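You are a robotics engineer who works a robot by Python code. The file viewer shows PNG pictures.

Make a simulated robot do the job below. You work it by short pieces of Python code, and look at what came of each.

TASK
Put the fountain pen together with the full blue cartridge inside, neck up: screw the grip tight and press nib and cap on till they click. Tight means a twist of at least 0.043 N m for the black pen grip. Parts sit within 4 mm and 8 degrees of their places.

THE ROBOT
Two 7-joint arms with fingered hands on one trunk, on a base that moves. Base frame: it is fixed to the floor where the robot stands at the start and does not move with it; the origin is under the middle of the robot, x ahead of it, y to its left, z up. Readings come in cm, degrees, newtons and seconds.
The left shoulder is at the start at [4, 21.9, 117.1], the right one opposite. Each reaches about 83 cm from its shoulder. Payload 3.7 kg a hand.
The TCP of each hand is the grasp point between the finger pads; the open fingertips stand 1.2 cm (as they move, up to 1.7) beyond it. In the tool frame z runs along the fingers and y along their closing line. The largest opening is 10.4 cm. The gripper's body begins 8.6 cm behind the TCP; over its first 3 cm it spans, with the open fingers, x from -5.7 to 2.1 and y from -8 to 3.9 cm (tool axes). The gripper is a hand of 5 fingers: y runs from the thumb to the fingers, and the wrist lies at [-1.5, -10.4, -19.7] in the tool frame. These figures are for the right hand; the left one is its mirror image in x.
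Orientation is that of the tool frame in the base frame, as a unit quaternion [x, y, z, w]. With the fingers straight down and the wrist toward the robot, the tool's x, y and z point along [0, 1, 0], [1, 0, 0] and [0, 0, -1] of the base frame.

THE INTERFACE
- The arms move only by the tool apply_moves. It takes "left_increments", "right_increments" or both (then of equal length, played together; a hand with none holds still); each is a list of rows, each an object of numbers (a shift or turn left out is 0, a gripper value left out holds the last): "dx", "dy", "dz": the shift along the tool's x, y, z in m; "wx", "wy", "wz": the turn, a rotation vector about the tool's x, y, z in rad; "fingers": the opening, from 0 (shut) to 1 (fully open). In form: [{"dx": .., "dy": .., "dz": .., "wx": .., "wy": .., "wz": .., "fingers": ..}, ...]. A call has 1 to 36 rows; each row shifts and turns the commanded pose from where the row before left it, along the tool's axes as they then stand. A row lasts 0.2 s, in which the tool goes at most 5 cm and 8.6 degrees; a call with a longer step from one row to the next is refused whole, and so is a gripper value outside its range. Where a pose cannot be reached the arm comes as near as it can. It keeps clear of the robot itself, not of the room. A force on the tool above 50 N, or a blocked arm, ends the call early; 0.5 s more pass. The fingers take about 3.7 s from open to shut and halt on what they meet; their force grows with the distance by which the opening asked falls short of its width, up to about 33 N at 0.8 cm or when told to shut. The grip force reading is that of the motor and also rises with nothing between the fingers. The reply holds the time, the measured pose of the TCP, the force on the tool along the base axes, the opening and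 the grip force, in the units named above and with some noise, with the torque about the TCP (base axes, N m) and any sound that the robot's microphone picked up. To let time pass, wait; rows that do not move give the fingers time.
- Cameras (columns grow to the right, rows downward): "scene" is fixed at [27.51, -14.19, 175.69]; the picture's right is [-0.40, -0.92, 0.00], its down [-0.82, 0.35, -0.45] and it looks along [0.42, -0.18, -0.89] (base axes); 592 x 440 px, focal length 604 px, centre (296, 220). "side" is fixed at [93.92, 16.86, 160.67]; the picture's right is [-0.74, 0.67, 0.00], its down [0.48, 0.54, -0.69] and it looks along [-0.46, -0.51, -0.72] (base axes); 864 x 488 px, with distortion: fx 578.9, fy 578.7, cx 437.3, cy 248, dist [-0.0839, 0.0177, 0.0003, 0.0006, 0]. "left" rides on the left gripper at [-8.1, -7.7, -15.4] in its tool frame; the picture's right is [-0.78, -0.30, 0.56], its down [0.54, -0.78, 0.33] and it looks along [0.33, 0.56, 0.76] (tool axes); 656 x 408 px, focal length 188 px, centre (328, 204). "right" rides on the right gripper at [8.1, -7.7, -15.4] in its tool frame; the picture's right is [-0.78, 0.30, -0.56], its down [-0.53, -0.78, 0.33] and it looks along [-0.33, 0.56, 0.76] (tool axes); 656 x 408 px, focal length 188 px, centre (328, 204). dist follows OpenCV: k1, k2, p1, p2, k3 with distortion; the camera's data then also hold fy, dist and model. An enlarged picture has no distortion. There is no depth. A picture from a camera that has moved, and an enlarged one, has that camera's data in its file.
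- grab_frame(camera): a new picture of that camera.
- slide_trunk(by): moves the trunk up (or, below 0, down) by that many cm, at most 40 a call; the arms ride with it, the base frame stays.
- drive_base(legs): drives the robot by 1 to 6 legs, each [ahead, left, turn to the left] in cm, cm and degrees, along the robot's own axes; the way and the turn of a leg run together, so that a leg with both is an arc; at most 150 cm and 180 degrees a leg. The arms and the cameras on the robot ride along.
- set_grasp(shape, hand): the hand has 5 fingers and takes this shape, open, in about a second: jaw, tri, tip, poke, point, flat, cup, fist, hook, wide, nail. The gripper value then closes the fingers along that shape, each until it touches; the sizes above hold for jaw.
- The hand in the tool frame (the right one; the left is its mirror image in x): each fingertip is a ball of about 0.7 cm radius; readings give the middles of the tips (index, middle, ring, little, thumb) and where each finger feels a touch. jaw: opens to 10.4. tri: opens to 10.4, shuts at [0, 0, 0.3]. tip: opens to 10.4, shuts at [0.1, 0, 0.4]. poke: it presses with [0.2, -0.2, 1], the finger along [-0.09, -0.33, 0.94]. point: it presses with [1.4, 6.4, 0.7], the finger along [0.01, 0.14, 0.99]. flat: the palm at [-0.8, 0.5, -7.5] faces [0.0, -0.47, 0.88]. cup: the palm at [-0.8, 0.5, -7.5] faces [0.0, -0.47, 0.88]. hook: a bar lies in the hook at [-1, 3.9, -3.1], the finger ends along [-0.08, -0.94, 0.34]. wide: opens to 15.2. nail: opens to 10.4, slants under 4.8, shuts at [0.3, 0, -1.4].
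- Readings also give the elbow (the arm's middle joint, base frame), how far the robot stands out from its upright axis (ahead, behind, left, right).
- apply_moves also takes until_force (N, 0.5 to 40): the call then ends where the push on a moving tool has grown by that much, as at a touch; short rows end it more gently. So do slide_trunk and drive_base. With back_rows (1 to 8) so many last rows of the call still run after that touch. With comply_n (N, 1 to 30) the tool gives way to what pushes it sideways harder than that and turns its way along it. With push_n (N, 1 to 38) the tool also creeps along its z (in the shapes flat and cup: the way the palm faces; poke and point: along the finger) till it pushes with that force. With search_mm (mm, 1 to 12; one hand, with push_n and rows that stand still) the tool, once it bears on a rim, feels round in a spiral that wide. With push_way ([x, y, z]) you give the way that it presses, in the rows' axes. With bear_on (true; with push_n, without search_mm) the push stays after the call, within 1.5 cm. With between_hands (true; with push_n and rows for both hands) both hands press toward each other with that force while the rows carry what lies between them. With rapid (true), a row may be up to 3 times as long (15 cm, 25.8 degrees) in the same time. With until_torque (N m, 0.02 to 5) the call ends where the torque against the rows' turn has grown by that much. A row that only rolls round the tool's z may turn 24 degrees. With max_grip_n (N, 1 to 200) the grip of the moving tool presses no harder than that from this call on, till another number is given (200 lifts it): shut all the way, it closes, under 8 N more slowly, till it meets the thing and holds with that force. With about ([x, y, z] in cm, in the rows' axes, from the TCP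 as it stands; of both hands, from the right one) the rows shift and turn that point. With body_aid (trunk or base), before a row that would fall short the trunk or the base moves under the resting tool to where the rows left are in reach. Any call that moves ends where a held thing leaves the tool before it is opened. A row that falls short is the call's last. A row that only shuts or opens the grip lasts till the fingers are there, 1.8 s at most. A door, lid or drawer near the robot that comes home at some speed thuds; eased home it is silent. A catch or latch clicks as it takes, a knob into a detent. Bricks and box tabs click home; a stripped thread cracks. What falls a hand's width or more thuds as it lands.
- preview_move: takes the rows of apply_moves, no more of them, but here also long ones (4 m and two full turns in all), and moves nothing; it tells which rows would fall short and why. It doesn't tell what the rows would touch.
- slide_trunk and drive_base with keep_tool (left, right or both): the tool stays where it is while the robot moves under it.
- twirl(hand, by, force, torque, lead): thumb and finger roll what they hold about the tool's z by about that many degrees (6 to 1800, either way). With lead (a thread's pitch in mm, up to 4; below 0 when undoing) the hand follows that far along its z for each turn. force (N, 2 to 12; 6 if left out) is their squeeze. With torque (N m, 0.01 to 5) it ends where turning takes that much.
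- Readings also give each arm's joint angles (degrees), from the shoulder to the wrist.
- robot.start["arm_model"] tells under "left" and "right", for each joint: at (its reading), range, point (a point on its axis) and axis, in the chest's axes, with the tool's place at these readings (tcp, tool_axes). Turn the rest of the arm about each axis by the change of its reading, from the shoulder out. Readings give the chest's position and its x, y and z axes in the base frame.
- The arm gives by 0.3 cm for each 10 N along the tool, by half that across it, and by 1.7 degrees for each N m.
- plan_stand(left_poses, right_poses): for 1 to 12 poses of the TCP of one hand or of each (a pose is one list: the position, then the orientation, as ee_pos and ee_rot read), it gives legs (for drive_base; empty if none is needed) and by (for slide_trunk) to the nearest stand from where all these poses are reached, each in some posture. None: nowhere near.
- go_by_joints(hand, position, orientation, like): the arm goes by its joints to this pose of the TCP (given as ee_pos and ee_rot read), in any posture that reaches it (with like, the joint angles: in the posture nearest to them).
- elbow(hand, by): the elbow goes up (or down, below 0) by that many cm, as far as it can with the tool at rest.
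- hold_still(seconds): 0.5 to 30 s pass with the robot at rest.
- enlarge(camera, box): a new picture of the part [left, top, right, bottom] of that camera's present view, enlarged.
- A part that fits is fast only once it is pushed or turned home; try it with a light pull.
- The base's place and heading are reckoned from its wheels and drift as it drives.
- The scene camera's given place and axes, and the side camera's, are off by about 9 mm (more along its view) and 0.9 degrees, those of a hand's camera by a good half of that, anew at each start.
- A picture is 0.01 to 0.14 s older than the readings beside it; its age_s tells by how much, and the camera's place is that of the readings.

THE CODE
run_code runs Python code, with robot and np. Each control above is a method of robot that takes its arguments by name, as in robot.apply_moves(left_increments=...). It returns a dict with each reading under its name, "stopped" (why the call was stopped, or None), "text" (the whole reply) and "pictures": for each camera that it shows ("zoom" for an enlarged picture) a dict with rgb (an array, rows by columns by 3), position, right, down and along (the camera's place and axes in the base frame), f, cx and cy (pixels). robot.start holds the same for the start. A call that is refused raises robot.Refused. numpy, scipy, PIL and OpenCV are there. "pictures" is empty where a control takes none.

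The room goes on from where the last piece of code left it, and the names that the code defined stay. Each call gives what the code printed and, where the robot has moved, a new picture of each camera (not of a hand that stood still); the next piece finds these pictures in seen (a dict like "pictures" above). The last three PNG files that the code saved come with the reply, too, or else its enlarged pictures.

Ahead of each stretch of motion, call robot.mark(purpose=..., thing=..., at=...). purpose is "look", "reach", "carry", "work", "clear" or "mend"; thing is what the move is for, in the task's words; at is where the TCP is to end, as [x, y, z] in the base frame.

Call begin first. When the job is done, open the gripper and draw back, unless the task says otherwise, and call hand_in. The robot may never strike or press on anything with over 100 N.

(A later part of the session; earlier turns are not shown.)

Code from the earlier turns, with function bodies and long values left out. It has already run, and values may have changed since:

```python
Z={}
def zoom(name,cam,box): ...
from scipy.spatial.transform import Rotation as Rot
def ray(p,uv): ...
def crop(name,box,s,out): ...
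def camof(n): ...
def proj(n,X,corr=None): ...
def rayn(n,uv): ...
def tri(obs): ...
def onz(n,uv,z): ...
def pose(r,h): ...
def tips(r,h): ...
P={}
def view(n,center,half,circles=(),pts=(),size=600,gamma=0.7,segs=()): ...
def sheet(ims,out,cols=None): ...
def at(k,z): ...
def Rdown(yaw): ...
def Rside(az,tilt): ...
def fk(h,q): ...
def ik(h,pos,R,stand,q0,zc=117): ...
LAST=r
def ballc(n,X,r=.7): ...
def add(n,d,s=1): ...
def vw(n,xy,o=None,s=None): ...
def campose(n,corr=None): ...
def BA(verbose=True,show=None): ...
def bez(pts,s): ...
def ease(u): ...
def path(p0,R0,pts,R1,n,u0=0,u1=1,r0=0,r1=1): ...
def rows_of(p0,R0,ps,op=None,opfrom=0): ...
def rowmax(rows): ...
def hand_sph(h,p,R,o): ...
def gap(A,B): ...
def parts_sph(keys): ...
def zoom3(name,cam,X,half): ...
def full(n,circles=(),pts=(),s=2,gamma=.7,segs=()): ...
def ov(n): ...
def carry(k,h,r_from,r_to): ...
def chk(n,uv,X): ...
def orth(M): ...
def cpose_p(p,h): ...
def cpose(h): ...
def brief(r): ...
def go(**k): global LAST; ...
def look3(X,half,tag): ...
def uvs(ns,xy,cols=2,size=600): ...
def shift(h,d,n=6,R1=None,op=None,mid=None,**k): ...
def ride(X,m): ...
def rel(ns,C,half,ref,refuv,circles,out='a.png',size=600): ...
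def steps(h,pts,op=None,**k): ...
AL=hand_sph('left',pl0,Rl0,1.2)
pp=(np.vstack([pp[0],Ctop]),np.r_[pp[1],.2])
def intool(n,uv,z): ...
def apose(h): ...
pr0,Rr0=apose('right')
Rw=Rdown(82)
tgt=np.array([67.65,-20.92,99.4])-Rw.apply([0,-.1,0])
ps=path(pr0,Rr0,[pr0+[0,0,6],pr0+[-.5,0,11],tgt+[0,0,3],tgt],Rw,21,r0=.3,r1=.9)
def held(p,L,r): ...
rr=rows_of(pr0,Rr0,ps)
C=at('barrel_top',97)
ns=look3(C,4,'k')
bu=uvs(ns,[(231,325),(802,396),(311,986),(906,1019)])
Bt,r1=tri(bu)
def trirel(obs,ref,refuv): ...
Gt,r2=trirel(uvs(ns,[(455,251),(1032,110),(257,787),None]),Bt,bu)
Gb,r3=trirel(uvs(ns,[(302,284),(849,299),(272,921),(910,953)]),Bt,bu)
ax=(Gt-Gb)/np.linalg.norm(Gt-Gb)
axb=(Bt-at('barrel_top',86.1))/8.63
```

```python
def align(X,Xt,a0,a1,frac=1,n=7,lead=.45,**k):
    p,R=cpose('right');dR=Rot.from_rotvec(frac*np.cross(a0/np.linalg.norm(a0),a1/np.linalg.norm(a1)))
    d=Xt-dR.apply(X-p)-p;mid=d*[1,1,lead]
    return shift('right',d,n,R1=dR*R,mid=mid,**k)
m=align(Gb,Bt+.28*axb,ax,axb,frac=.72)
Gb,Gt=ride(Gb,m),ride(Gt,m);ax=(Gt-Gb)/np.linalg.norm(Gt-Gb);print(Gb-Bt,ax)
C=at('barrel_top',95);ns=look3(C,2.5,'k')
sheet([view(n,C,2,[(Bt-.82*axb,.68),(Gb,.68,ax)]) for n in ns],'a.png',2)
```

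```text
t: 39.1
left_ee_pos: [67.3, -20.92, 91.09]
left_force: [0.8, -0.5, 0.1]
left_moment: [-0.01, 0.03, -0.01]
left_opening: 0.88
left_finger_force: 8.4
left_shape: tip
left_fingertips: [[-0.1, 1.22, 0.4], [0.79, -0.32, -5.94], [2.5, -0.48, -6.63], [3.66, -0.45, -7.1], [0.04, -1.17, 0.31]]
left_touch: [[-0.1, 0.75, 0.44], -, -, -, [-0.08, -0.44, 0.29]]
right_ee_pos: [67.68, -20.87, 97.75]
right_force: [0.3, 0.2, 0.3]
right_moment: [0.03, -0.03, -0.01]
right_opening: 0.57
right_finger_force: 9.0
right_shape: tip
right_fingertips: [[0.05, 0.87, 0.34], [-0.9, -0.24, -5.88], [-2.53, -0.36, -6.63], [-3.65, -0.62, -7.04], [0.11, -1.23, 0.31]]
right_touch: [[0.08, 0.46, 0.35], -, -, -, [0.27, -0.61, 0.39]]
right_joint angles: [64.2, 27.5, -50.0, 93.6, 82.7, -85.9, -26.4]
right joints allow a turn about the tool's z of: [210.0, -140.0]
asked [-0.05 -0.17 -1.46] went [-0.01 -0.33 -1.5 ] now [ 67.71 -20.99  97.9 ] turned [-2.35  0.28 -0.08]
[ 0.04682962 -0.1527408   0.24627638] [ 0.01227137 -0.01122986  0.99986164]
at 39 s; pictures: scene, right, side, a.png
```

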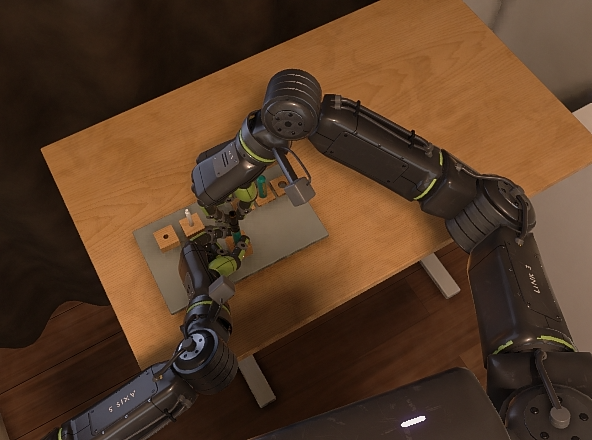

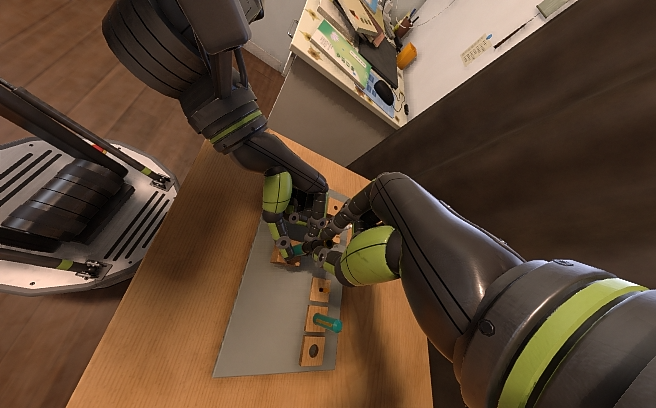

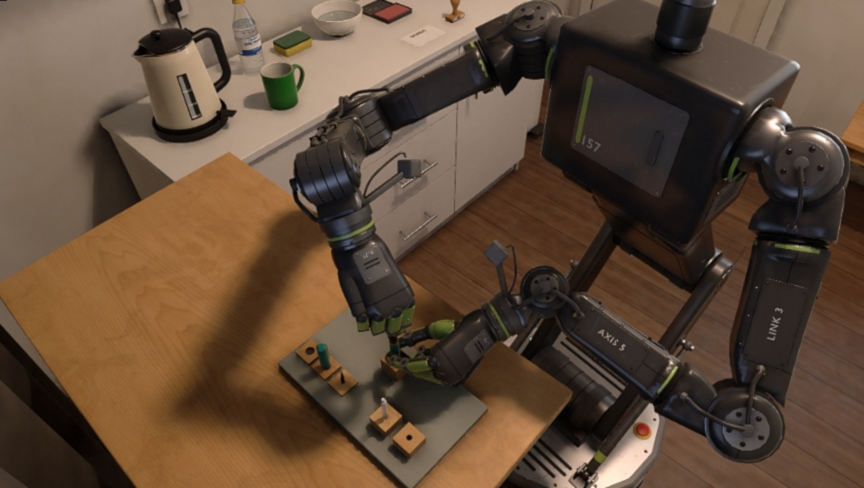

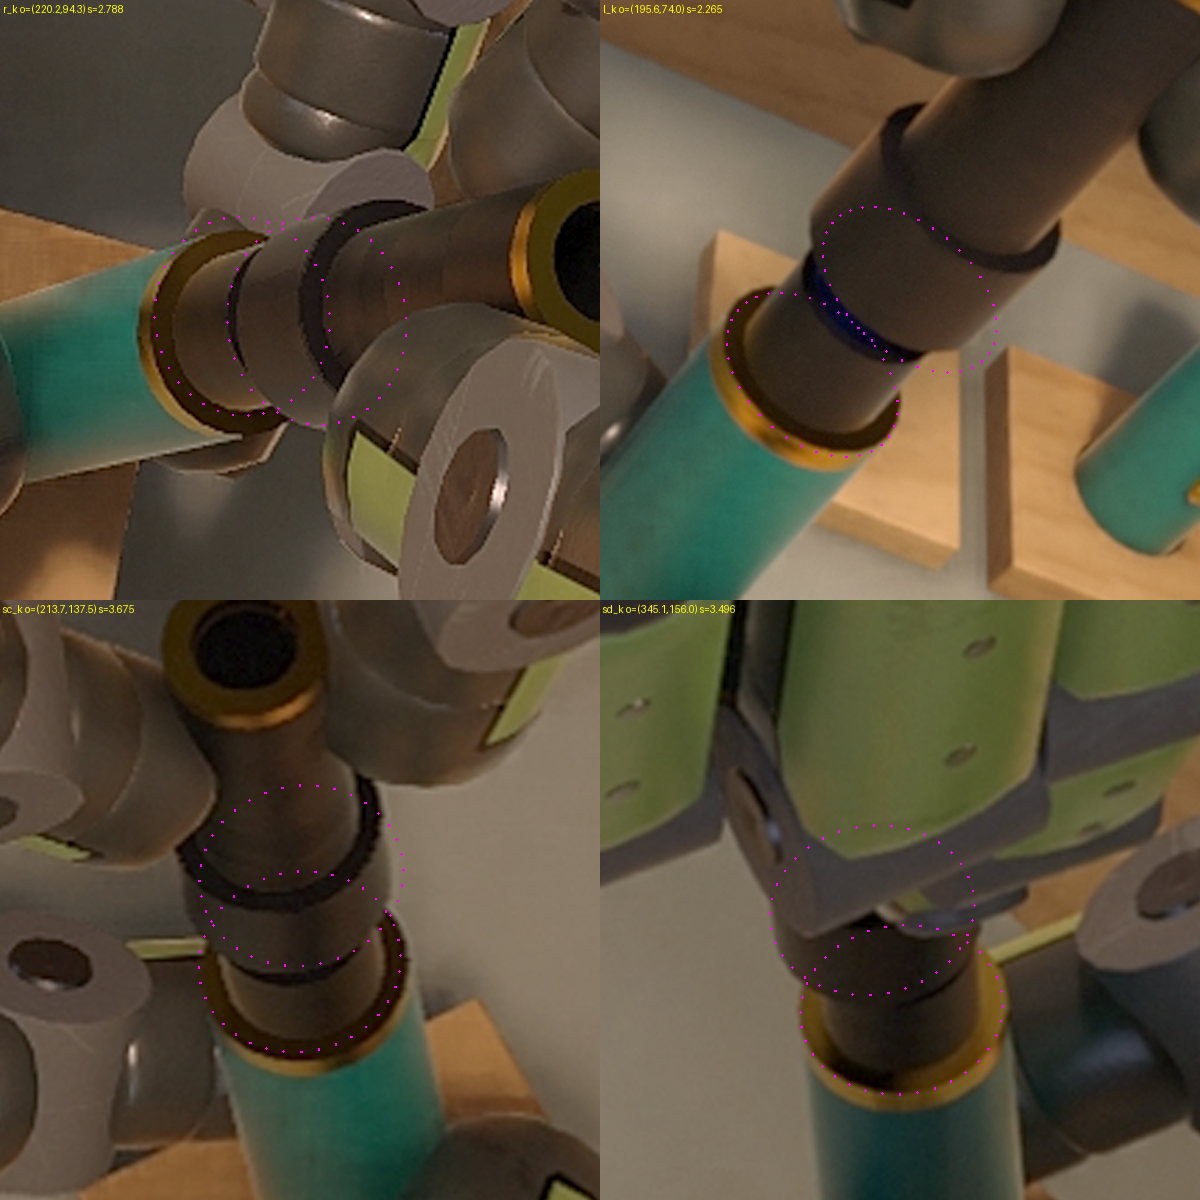

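```python
su=uvs(ns,[(238,331),(811,370),(307,972),(904,1010)]);Sh,r1=tri(su)
Gb,r3=trirel(uvs(ns,[(326,323),(897,272),(289,884),(880,918)]),Sh,su);print(Sh.round(2),r1,Gb.round(2),r3,(Gb-Sh-axb*(Gb-Sh)[2]).round(3),(Gb-Sh)[2])
rel(ns,C,1.6,Sh,su,[(Sh,.68),(Gb,.68,ax),(Gb+.82*ax,.68,ax)])
```

```text
[ 67.55 -20.94  93.85] [0.07, 0.07, 0.05, 0.03] [ 67.65 -20.98  94.97] [0.01, 0.02, 0.01, 0.01] [ 0.083 -0.047 -0.   ] 1.1122219238068425
at 39 s; pictures: a.png
```

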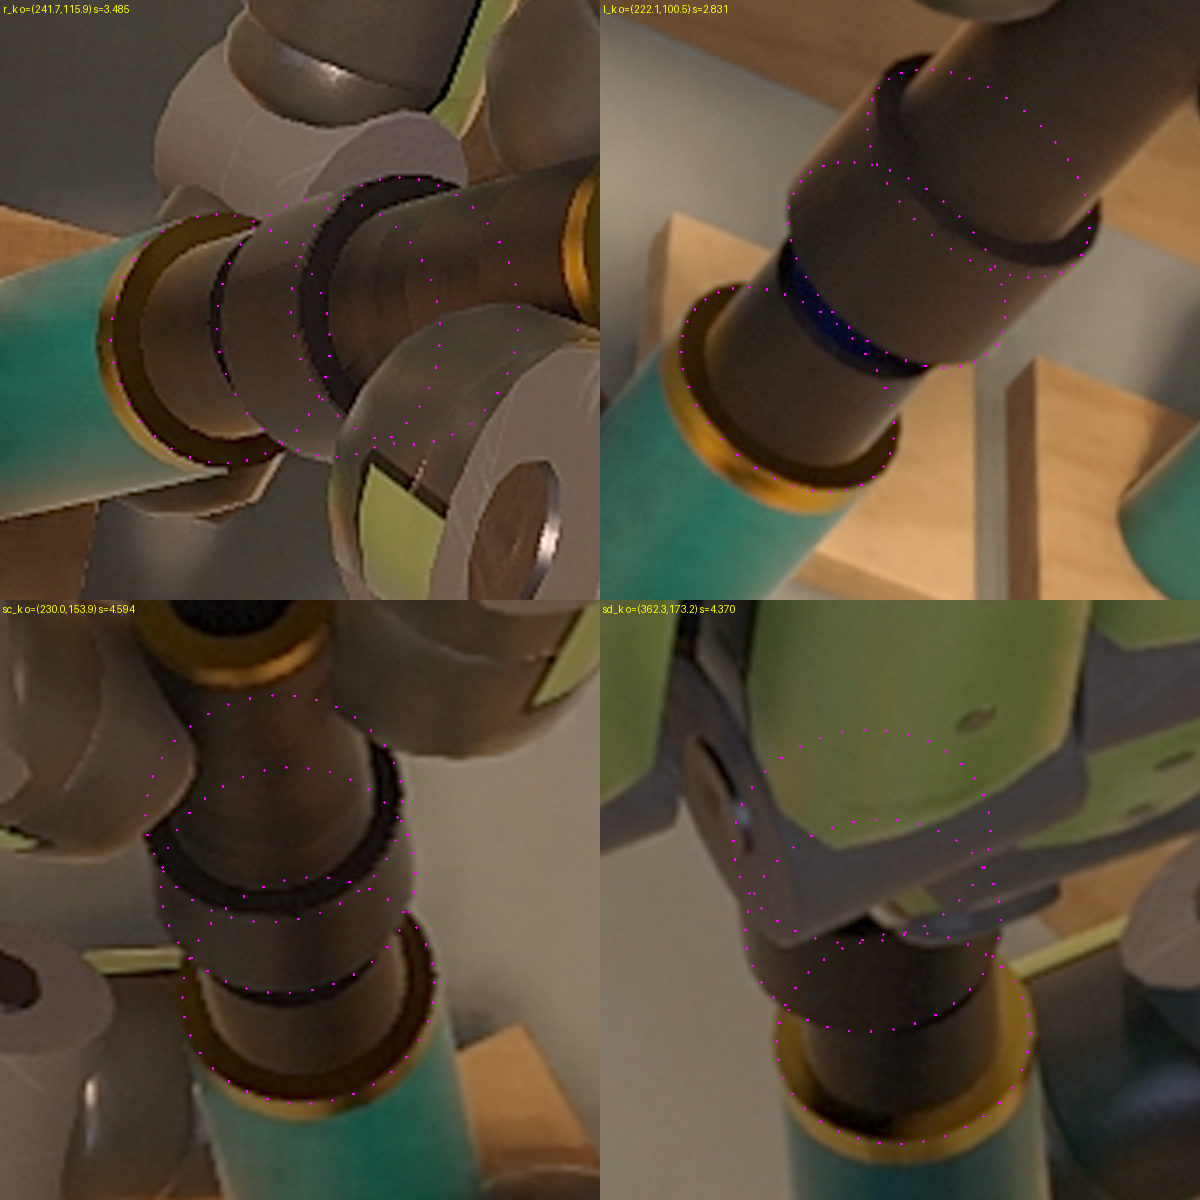

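```python
pts=[[-.05,.03,-.03],[-.085,.047,-.08]]+[[-.085-.015*z,.047-.009*z,-z] for z in np.arange(.16,1.16,.09)]
m=steps('right',pts,until_force=2.5)
C=at('barrel_top',95);ns=look3(C,2.5,'k')
sheet([view(n,C,2.4) for n in ns],'a.png',2)
```

```text
t: 41.1
left_ee_pos: [67.31, -20.92, 91.08]
left_force: [-0.3, -0.9, 0.4]
left_moment: [0.0, -0.01, 0.0]
left_opening: 0.88
left_finger_force: 8.2
left_shape: tip
left_fingertips: [[-0.1, 1.22, 0.4], [0.79, -0.32, -5.94], [2.5, -0.48, -6.63], [3.66, -0.45, -7.1], [-0.15, -1.07, 0.25]]
left_touch: [[-0.07, 0.78, 0.4], -, -, -, [-0.06, -0.48, 0.25]]
right_ee_pos: [67.47, -20.92, 97.49]
right_force: [0.3, -0.1, 0.3]
right_moment: [0.01, -0.01, -0.03]
right_opening: 0.54
right_finger_force: 9.0
right_shape: tip
right_fingertips: [[0.2, 0.95, 0.45], [-0.9, -0.24, -5.88], [-2.53, -0.36, -6.63], [-3.65, -0.62, -7.04], [0.08, -1.11, 0.3]]
right_touch: [[0.1, 0.44, 0.56], -, -, -, [0.03, -0.55, 0.3]]
right_joint angles: [63.7, 27.7, -50.1, 94.1, 82.4, -85.6, -26.3]
right joints allow a turn about the tool's z of: [210.0, -140.0]
stopped in row 8 (right hand): the force on the tool changed by as much as was asked; the commanded pose now lies on the row's line, as far along as the tool got
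stopped: stopped in row 8 (right hand): the force on the tool changed by as much as was asked; the commanded pose now lies on the row's line, as far along as the tool got went [-0.13  0.01 -0.33] now [ 67.58 -20.98  97.58]
at 41 s; pictures: scene, right, side, a.png
```

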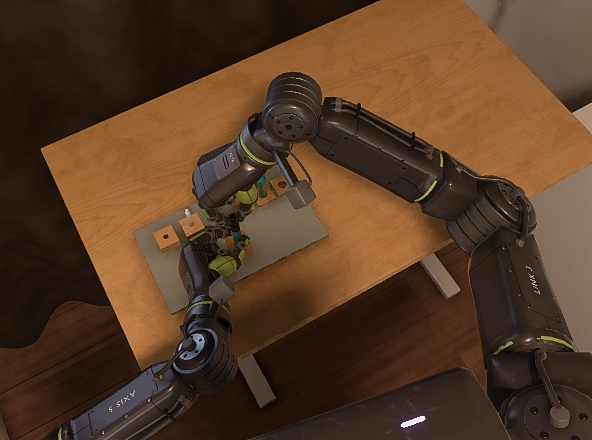

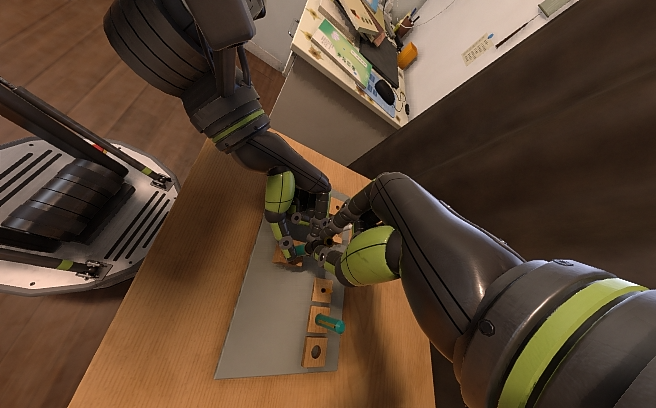

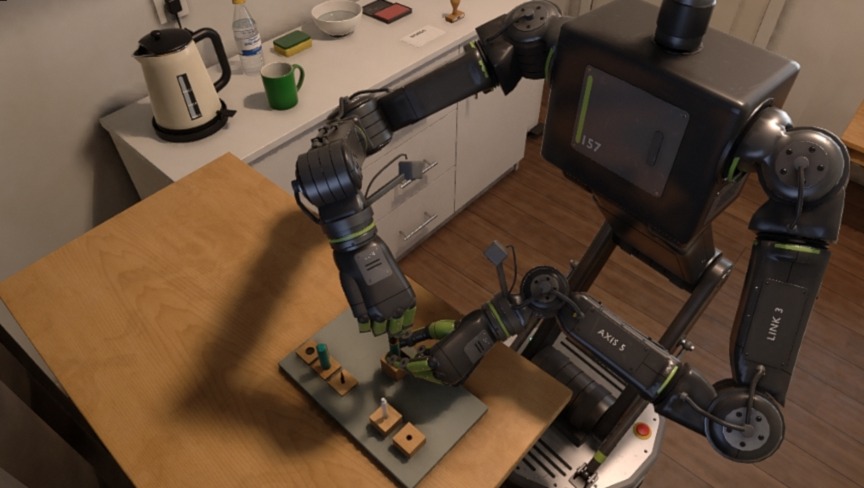

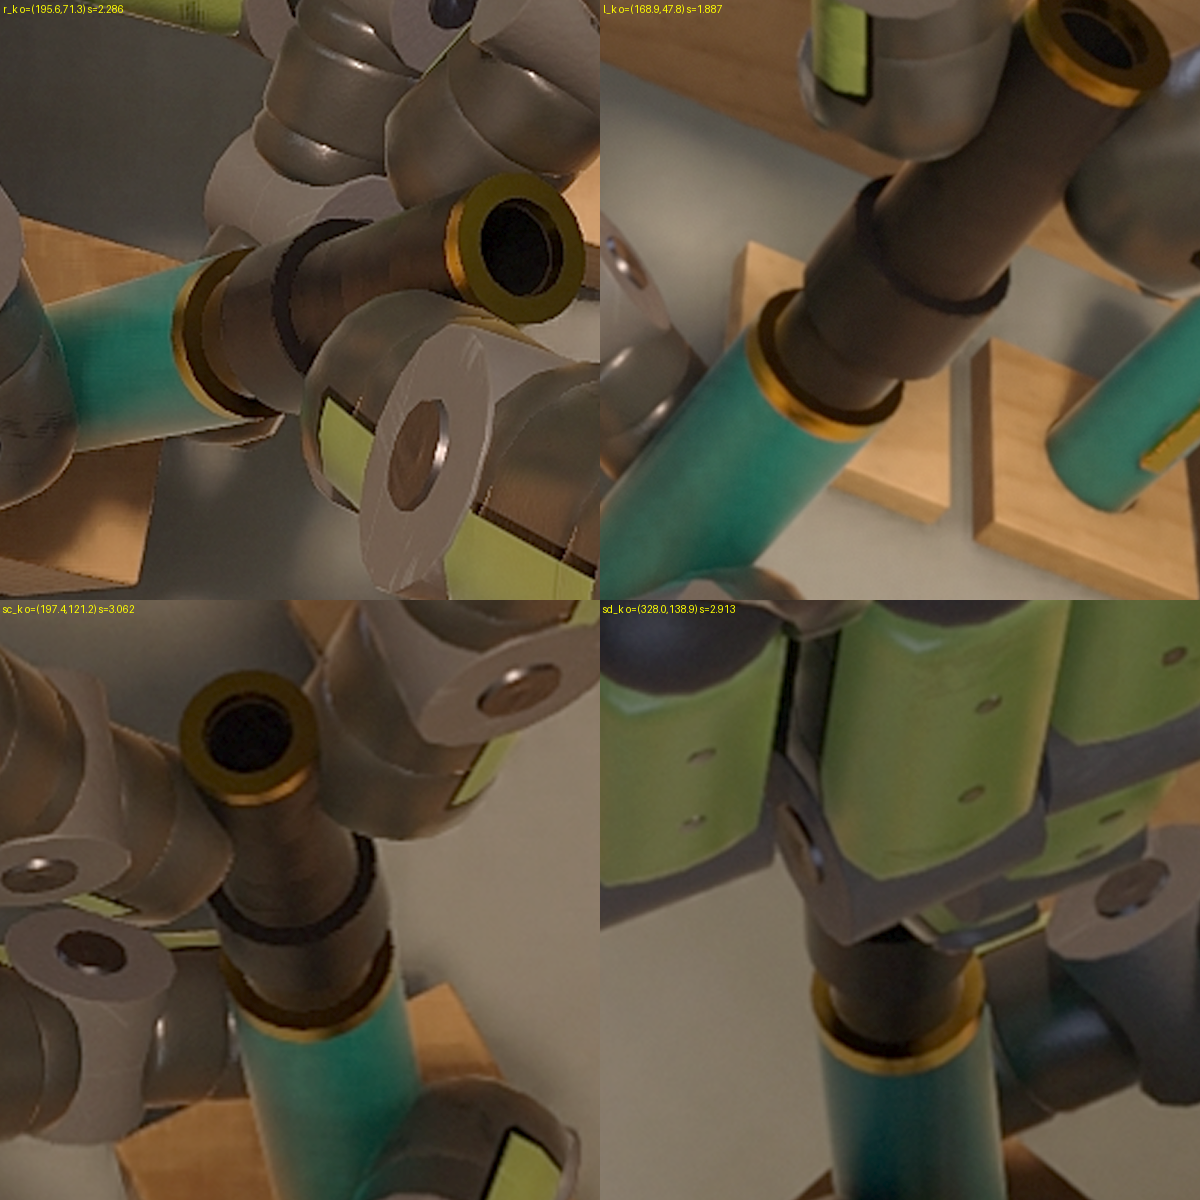

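```python
su=uvs(ns,[(258,334),(830,357),(308,953),(897,990)]);Sh,r1=tri(su)
Gb,r3=trirel(uvs(ns,[(297,328),(879,312),(302,912),(889,943)]),Sh,su)
Gt,r2=trirel(uvs(ns,[(521,248),(1104,33),(249,733),None]),Sh,su)
ax=(Gt-Gb)/np.linalg.norm(Gt-Gb);axb=(Sh-at('barrel_top',86.1))/7.77
print(Sh.round(2),r1,Gb.round(2),r3,Gt.round(2),r2,(Gb-Sh).round(3),ax,axb)
rel(ns,C,1.8,Sh,su,[(Sh,.68),(Gb,.68,ax),(Gb+.85*ax,.68,ax)])
```

```text
[ 67.61 -20.98  93.87] [0.1, 0.05, 0.06, 0.05] [ 67.62 -21.02  94.55] [0.01, 0.03, 0.01, 0.02] [ 67.49 -20.87  98.04] [0.02, 0.02, 0.02] [ 0.018 -0.036  0.68 ] [-0.03729339  0.04044254  0.99848566] [ 2.16892432e-02 -2.14997945e-04  1.00030973e+00]
at 41 s; pictures: a.png
```

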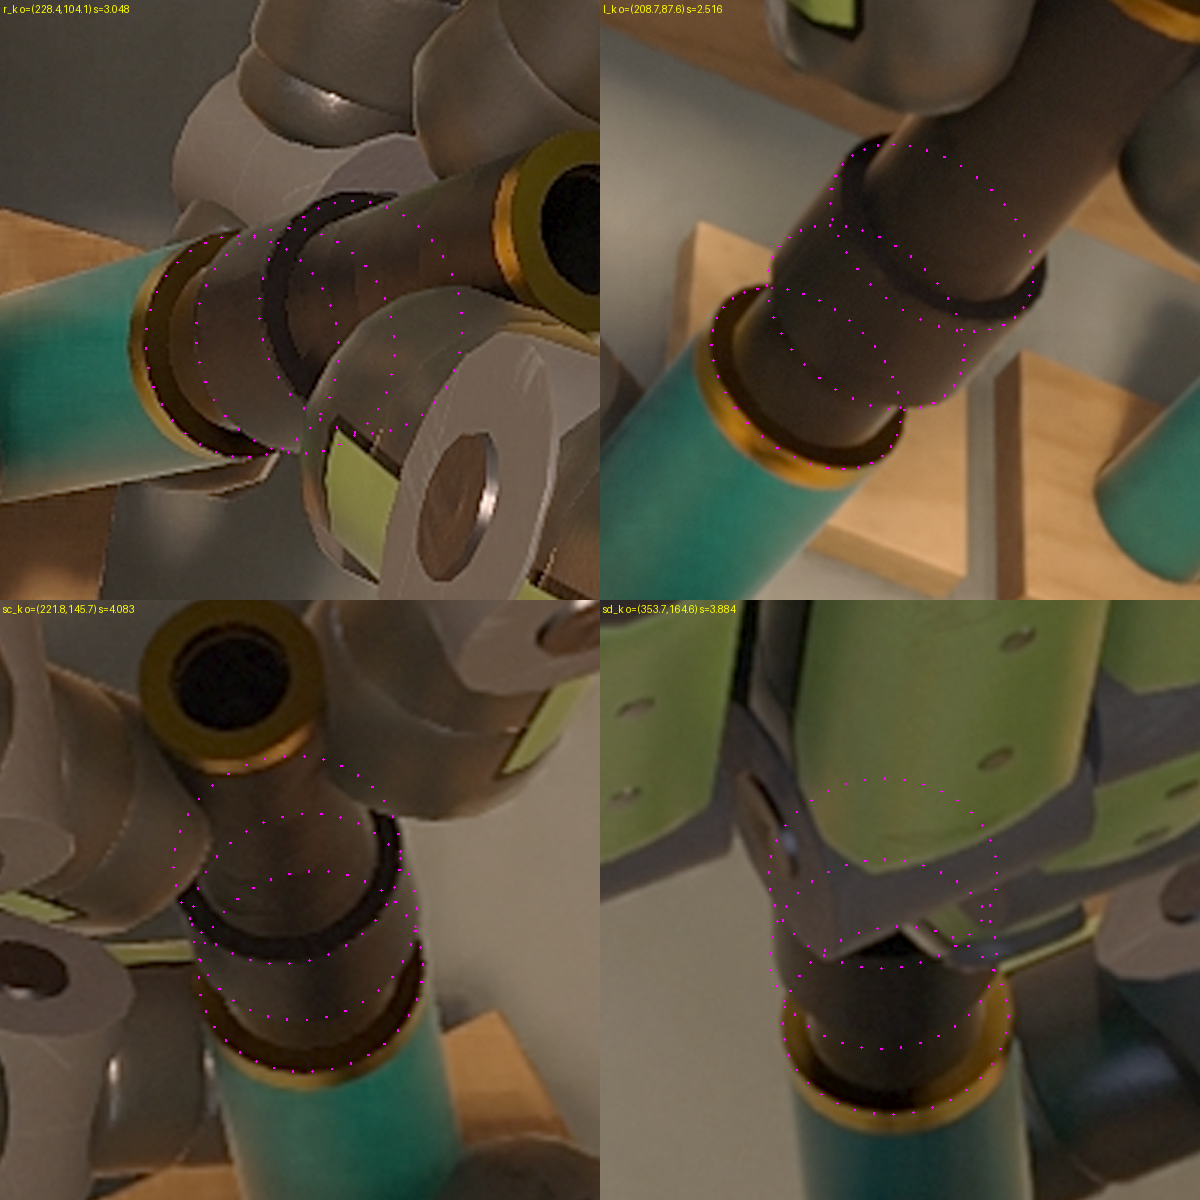

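```python
pts=[[.07,-.04,0],[.13,-.075,-.02],[.14,-.08,-.06]]+[[.14-.015*z,-.08,-z] for z in np.arange(.12,.72,.07)]
m=steps('right',pts,until_force=3)
C=at('barrel_top',95);ns=look3(C,2.8,'k')
sheet([view(n,C,2.4) for n in ns],'a.png',2)
```

```text
t: 44.3
left_ee_pos: [67.32, -20.92, 91.09]
left_force: [0.5, 0.9, 0.7]
left_moment: [-0.02, 0.03, -0.02]
left_opening: 0.87
left_finger_force: 8.2
left_shape: tip
left_fingertips: [[-0.1, 1.22, 0.4], [0.79, -0.32, -5.94], [2.5, -0.48, -6.63], [3.66, -0.45, -7.1], [-0.15, -1.07, 0.25]]
left_touch: [[-0.06, 0.78, 0.4], -, -, -, [-0.1, -0.57, 0.36]]
right_ee_pos: [67.66, -20.99, 96.93]
right_force: [-0.3, -0.3, 0.8]
right_moment: [-0.02, 0.0, 0.01]
right_opening: 0.67
right_finger_force: 9.3
right_shape: tip
right_fingertips: [[0.11, 0.89, 0.44], [-0.9, -0.24, -5.88], [-2.53, -0.36, -6.63], [-3.65, -0.62, -7.04], [0.09, -1.19, 0.29]]
right_touch: [[0.13, 0.43, 0.45], -, -, -, [0.03, -0.56, 0.42]]
right_joint angles: [63.3, 27.6, -50.3, 93.4, 82.1, -85.2, -27.0]
right joints allow a turn about the tool's z of: [210.0, -140.0]
stopped in row 12 (right hand): the force on the tool changed by as much as was asked; the commanded pose now lies on the row's line, as far along as the tool got
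stopped: stopped in row 12 (right hand): the force on the tool changed by as much as was asked; the commanded pose now lies on the row's line, as far along as the tool got went [ 0.18  0.06 -0.5 ] now [ 67.76 -20.92  97.07]
at 44 s; pictures: scene, right, side, a.png
```

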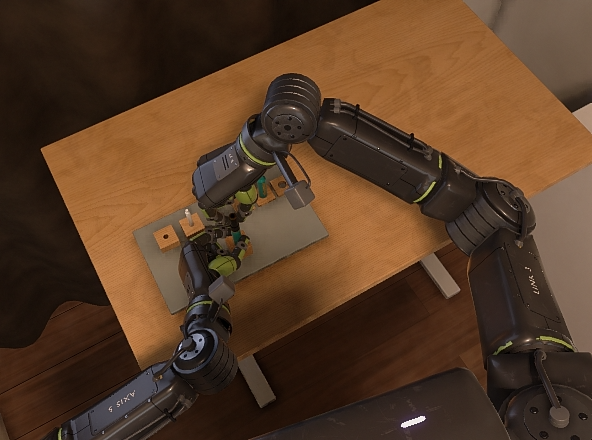

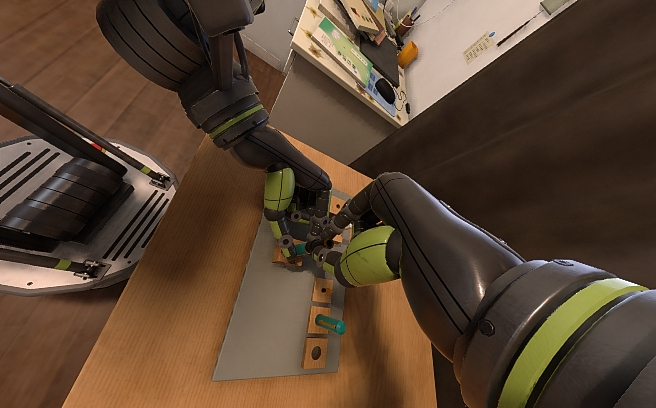

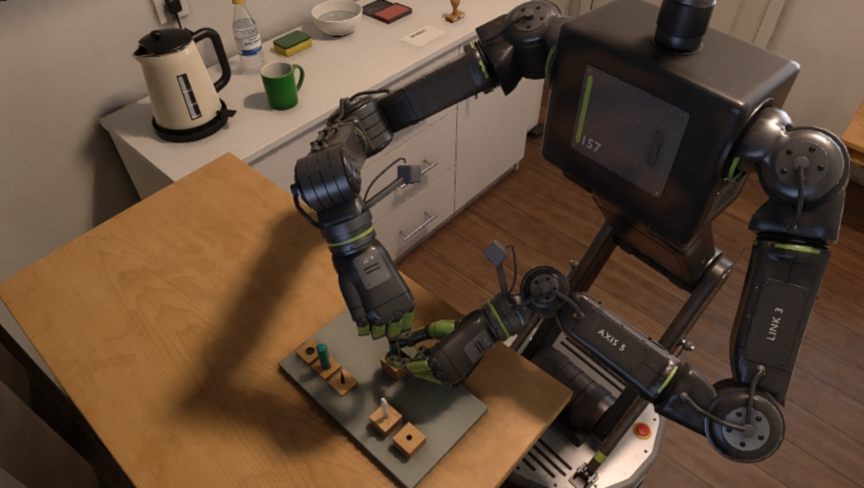

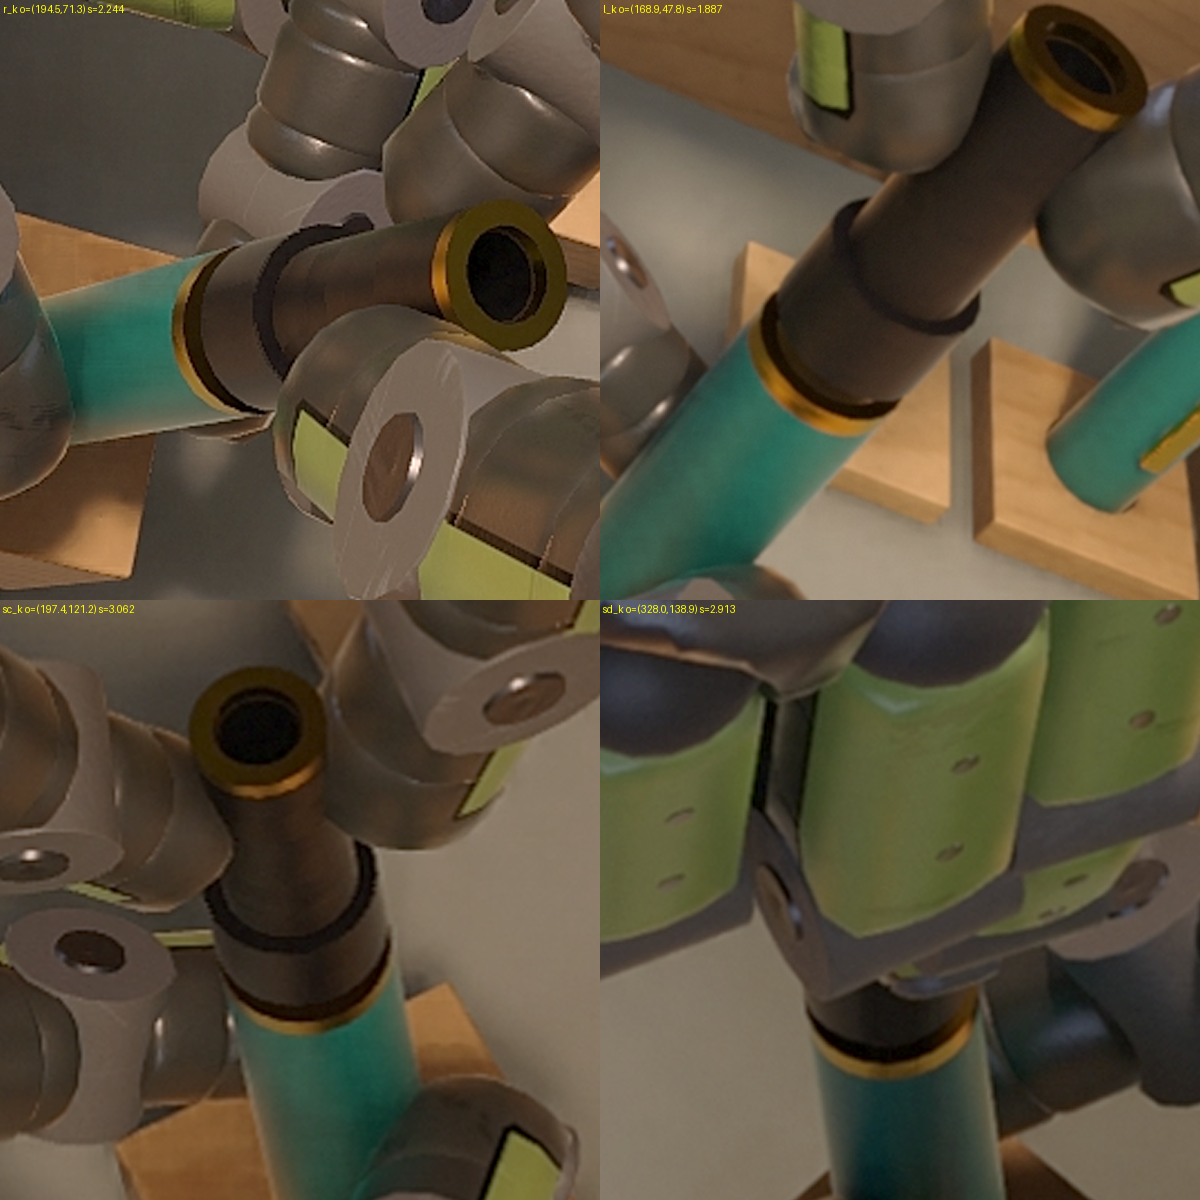

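```python
su=uvs(ns,[(257,331),(831,351),(306,944),(893,994)]);Sh,r1=tri(su)
Gt,r2=trirel(uvs(ns,[(506,275),(1083,60),(258,728),None]),Sh,su);print(Sh,r1,Gt,r2,Gt-Sh)
Z['l_pre']=Z['l_k']
robot.mark(purpose='work',thing='black pen grip',at=[67.7,-21.0,96.7])
go(left_increments=[{'fingers':0}],max_grip_n=16)
LAST=robot.twirl(hand='right',by=720,force=8,torque=0.06,lead=2);brief(LAST)
C=at('barrel_top',95);ns=look3(C,2.8,'k')
sheet([view(n,C,2.4) for n in ns],'a.png',2)
```

```text
[ 67.6448685  -20.9712954   93.88591575] [0.06, 0.06, 0.03, 0.04] [ 67.70297664 -20.97519324  97.61072065] [0.01, 0.02, 0.02] [ 0.05810815 -0.00389784  3.7248049 ]
t: 45.0
left_ee_pos: [67.19, -20.99, 90.98]
left_force: [1.2, -1.3, -0.7]
left_mean force: [0.11, 0.02, 0.03]
left_moment: [-0.01, 0.13, -0.02]
left_opening: 0.87
left_finger_force: 16.1
left_shape: tip
left_fingertips: [[-0.77, 1.12, 0.37], [0.79, -0.32, -5.94], [2.5, -0.45, -6.51], [3.62, -0.51, -6.97], [-0.26, -0.88, 0.32]]
left_touch: [[-0.57, 0.88, 0.13], -, -, -, [-0.21, -0.4, 0.3]]
right_ee_pos: [67.63, -20.99, 96.97]
right_force: [-1.7, 0.7, 1.7]
right_mean force: [-0.46, -0.13, 1.26]
right_moment: [-0.03, 0.0, 0.0]
right_opening: 0.68
right_finger_force: 9.0
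right_shape: tip
right_fingertips: [[0.11, 0.89, 0.44], [-0.9, -0.24, -5.88], [-2.53, -0.36, -6.63], [-3.65, -0.62, -7.04], [0.09, -1.19, 0.29]]
right_touch: [[0.12, 0.42, 0.37], -, -, -, [0.22, -0.63, 0.28]]
right_joint angles: [63.3, 27.6, -50.2, 93.5, 82.2, -85.2, -27.0]
t: 64.7
left_ee_pos: [67.34, -21.5, 91.32]
left_force: [1.1, -7.5, 2.0]
left_mean force: [1.69, -7.48, 1.39]
left_moment: [0.05, -0.04, -0.02]
left_opening: 0.78
left_finger_force: 15.9
left_shape: tip
left_fingertips: [[-0.21, 0.73, 0.35], [0.79, -0.32, -5.94], [2.5, -0.45, -6.51], [3.62, -0.51, -6.97], [-0.15, -0.78, 0.19]]
left_touch: [[-0.02, 0.53, -0.09], -, -, -, [0.03, -0.53, -0.3]]
right_ee_pos: [67.91, -21.03, 96.83]
right_force: [0.6, 0.5, 1.1]
right_mean force: [0.82, -0.04, 0.08]
right_moment: [0.0, 0.01, 0.01]
right_opening: 0.0
right_finger_force: 4.2
right_shape: tip
right_fingertips: [[0.23, 0.36, 0.39], [-0.92, -0.41, -5.23], [-2.53, -0.6, -5.99], [-3.66, -0.83, -6.56], [-0.02, -0.57, 0.45]]
right_joint angles: [61.2, 30.0, -51.2, 103.9, 66.7, -82.2, 2.0]
fingers rolled: 202.0
strokes: 5
stopped: the grip shut on nothing
at 65 s; pictures: scene, right, left, side, a.png
```

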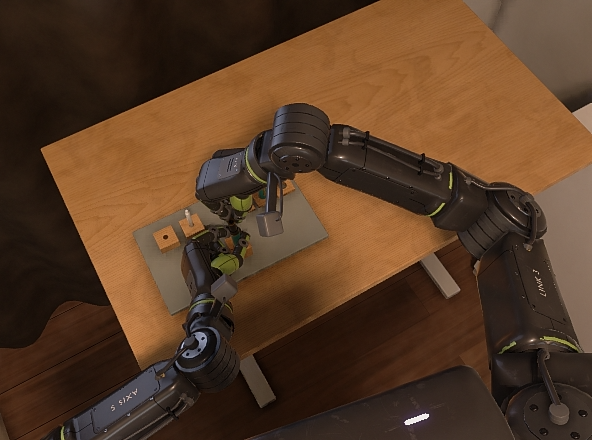

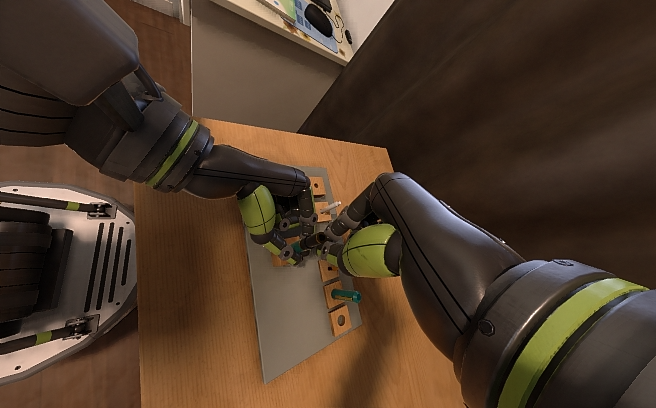

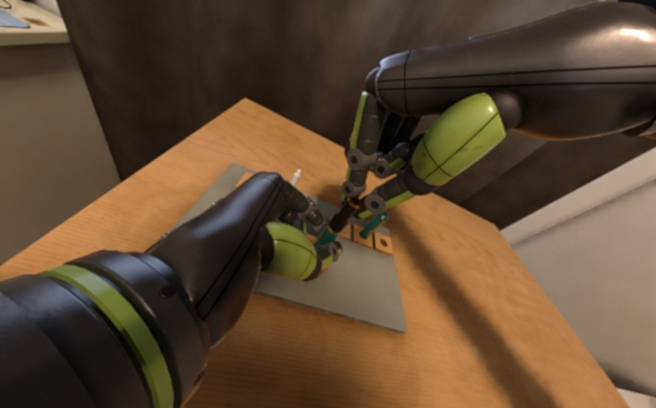

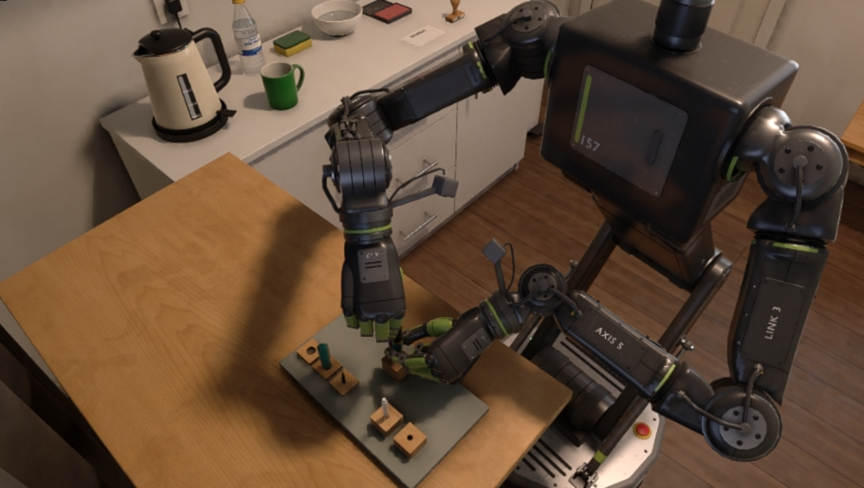

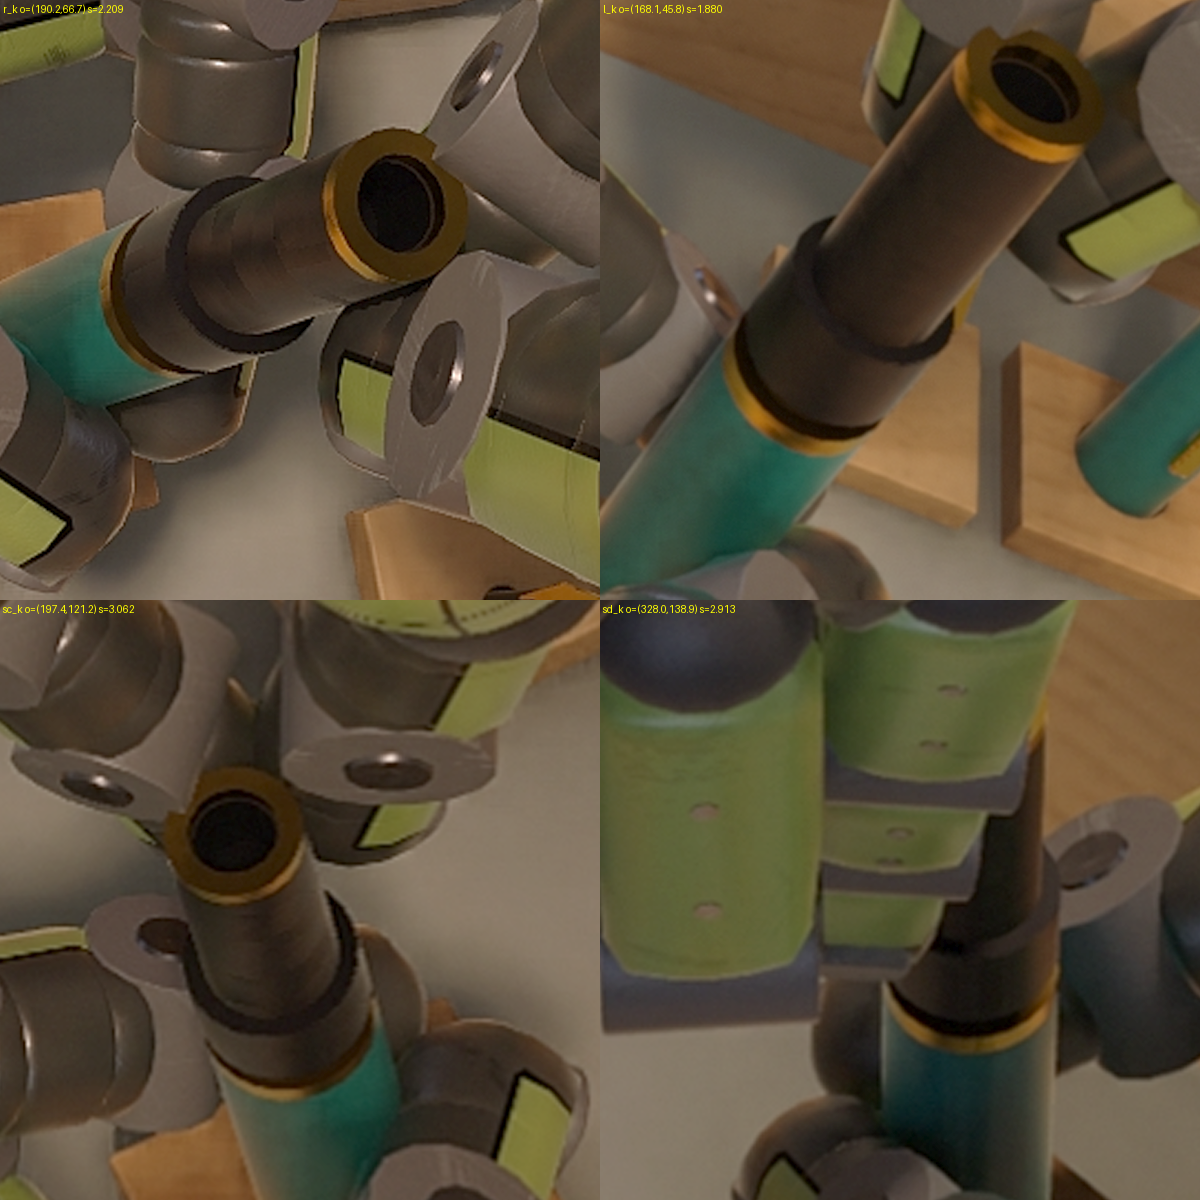

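```python
su=uvs(ns,[(190,288),(809,368),(290,1012),(972,975)]);Sh,r1=tri(su)
Gt,r2=trirel(uvs(ns,[(401,204),(1036,85),(234,830),None]),Sh,su);print(Sh,r1,Gt,r2,Gt-Sh,np.linalg.norm(Gt-Sh))
for h in('right','left'):
    p,R=cpose(h);print(h,p,R.as_matrix().round(3))
print(LAST['text'])
C=at('barrel_top',92.5);ns=look3(C,7,'m')
sheet([view(n,C,6.5,pts=[P[k] for k in('bb+-','bb++','bb-+','bb--','nb--','nb-+')]) for n in ns],'a.png',2)
```

```text
[ 67.06479247 -20.65128188  94.03847373] [0.1, 0.13, 0.05, 0.06] [ 66.83275259 -20.50401208  97.76857118] [0.03, 0.01, 0.02] [-0.23203988  0.1472698   3.73009745] 3.7402082686634284
right [ 67.80746653 -21.07245614  96.88621476] [[-0.841  0.541 -0.009]
 [ 0.541  0.84  -0.042]
 [-0.015 -0.041 -0.999]]
left [ 67.31308038 -21.30329739  91.51807521] [[-0.22   0.866  0.448]
 [ 0.393  0.499 -0.772]
 [-0.893  0.007 -0.451]]
t: 64.7
left_ee_pos: [67.34, -21.5, 91.32]
left_ee_rot: [0.428, 0.737, -0.261, 0.454]
left_force: [1.1, -7.5, 2.0]
left_mean force: [1.69, -7.48, 1.39]
left_moment: [0.05, -0.04, -0.02]
left_opening: 0.78
left_finger_force: 15.9
left_shape: tip
left_fingertips: [[-0.21, 0.73, 0.35], [0.79, -0.32, -5.94], [2.5, -0.45, -6.51], [3.62, -0.51, -6.97], [-0.15, -0.78, 0.19]]
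left_touch: [[-0.02, 0.53, -0.09], -, -, -, [0.03, -0.53, -0.3]]
left_joint angles: [39.4, 23.7, -73.8, 116.1, -16.5, -68.4, 140.3]
left_elbow: [42.85, 17.7, 94.28]
right_ee_pos: [67.91, -21.03, 96.83]
right_ee_rot: [0.281, 0.959, -0.022, 0.0]
right_force: [0.6, 0.5, 1.1]
right_mean force: [0.82, -0.04, 0.08]
right_moment: [0.0, 0.01, 0.01]
right_opening: 0.0
right_finger_force: 4.2
right_shape: tip
right_fingertips: [[0.23, 0.36, 0.39], [-0.92, -0.41, -5.23], [-2.53, -0.6, -5.99], [-3.66, -0.83, -6.56], [-0.02, -0.57, 0.45]]
right_joint angles: [61.2, 30.0, -51.2, 103.9, 66.7, -82.2, 2.0]
right_elbow: [48.92, -51.44, 104.78]
trunk travel left (down, up): [-40.8, 6.3]
robot x, y, heading: [19.29, -14.86, -0.1]
stands out: [55.1, 33.8, 39.3, 44.1]
chest position: [19.73, -15.21, 116.99]
chest axes: [[1.0, -0.0052, -0.0025], [0.0052, 1.0, 0.0018], [0.0025, -0.0018, 1.0]]
fingers rolled: 202.0
strokes: 5
stopped: the grip shut on nothing
at 65 s; pictures: a.png
```

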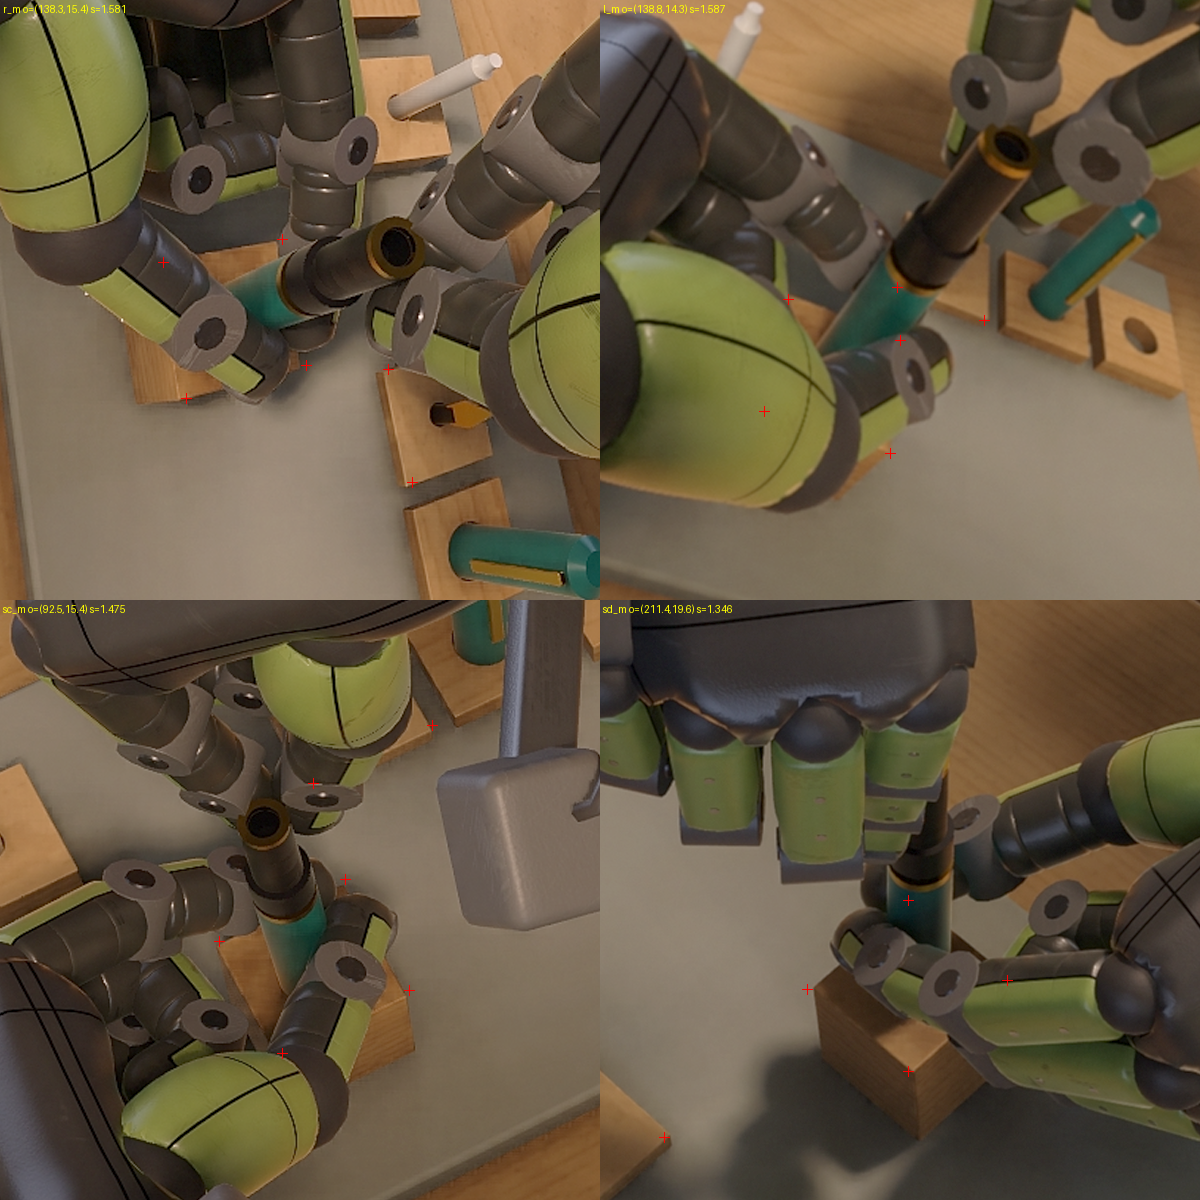

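```python
robot.mark(purpose='mend',thing='pen barrel (left hold slipped)',at=[67.3,-20.8,91.2])
go(left_increments=[{'fingers':2.2/10.4}],right_increments=[{'fingers':2.0/10.4}],max_grip_n=8)
C=at('barrel_top',94);ns=look3(C,5,'m')
sheet([view(n,C,4.6,pts=[P[k] for k in('bb+-','bb++','bb-+','bb--','nb--','nb-+')]) for n in ns],'a.png',2)
print(cpose('left')[0],cpose('right')[0])
```

```text
t: 66.8
left_ee_pos: [67.31, -21.46, 91.39]
left_force: [-0.1, -0.7, 0.8]
left_mean force: [0.0, -1.15, -0.12]
left_moment: [0.01, -0.02, 0.02]
left_opening: 2.18
left_finger_force: 0.0
left_shape: tip
left_fingertips: [[-0.01, 1.83, 0.37], [0.91, -0.53, -4.92], [2.45, -0.82, -5.72], [3.66, -0.8, -6.32], [-0.01, -1.96, 0.28]]
right_ee_pos: [67.78, -20.88, 96.78]
right_force: [0.2, -0.6, 0.2]
right_mean force: [0.07, -0.19, -0.05]
right_moment: [0.01, 0.02, 0.0]
right_opening: 2.02
right_finger_force: 0.2
right_shape: tip
right_fingertips: [[0.09, 1.77, 0.39], [-0.82, -0.45, -4.7], [-2.51, -0.67, -5.6], [-3.68, -0.77, -6.17], [-0.02, -1.9, 0.3]]
right_joint angles: [61.2, 30.0, -51.2, 103.8, 66.8, -82.2, 1.9]
right joints allow a turn about the tool's z of: [170.0, -160.0]
[ 67.35560731 -21.25152213  91.40091318] [ 67.95488154 -21.00550591  96.95609761]
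at 67 s; pictures: scene, right, left, side, a.png
```

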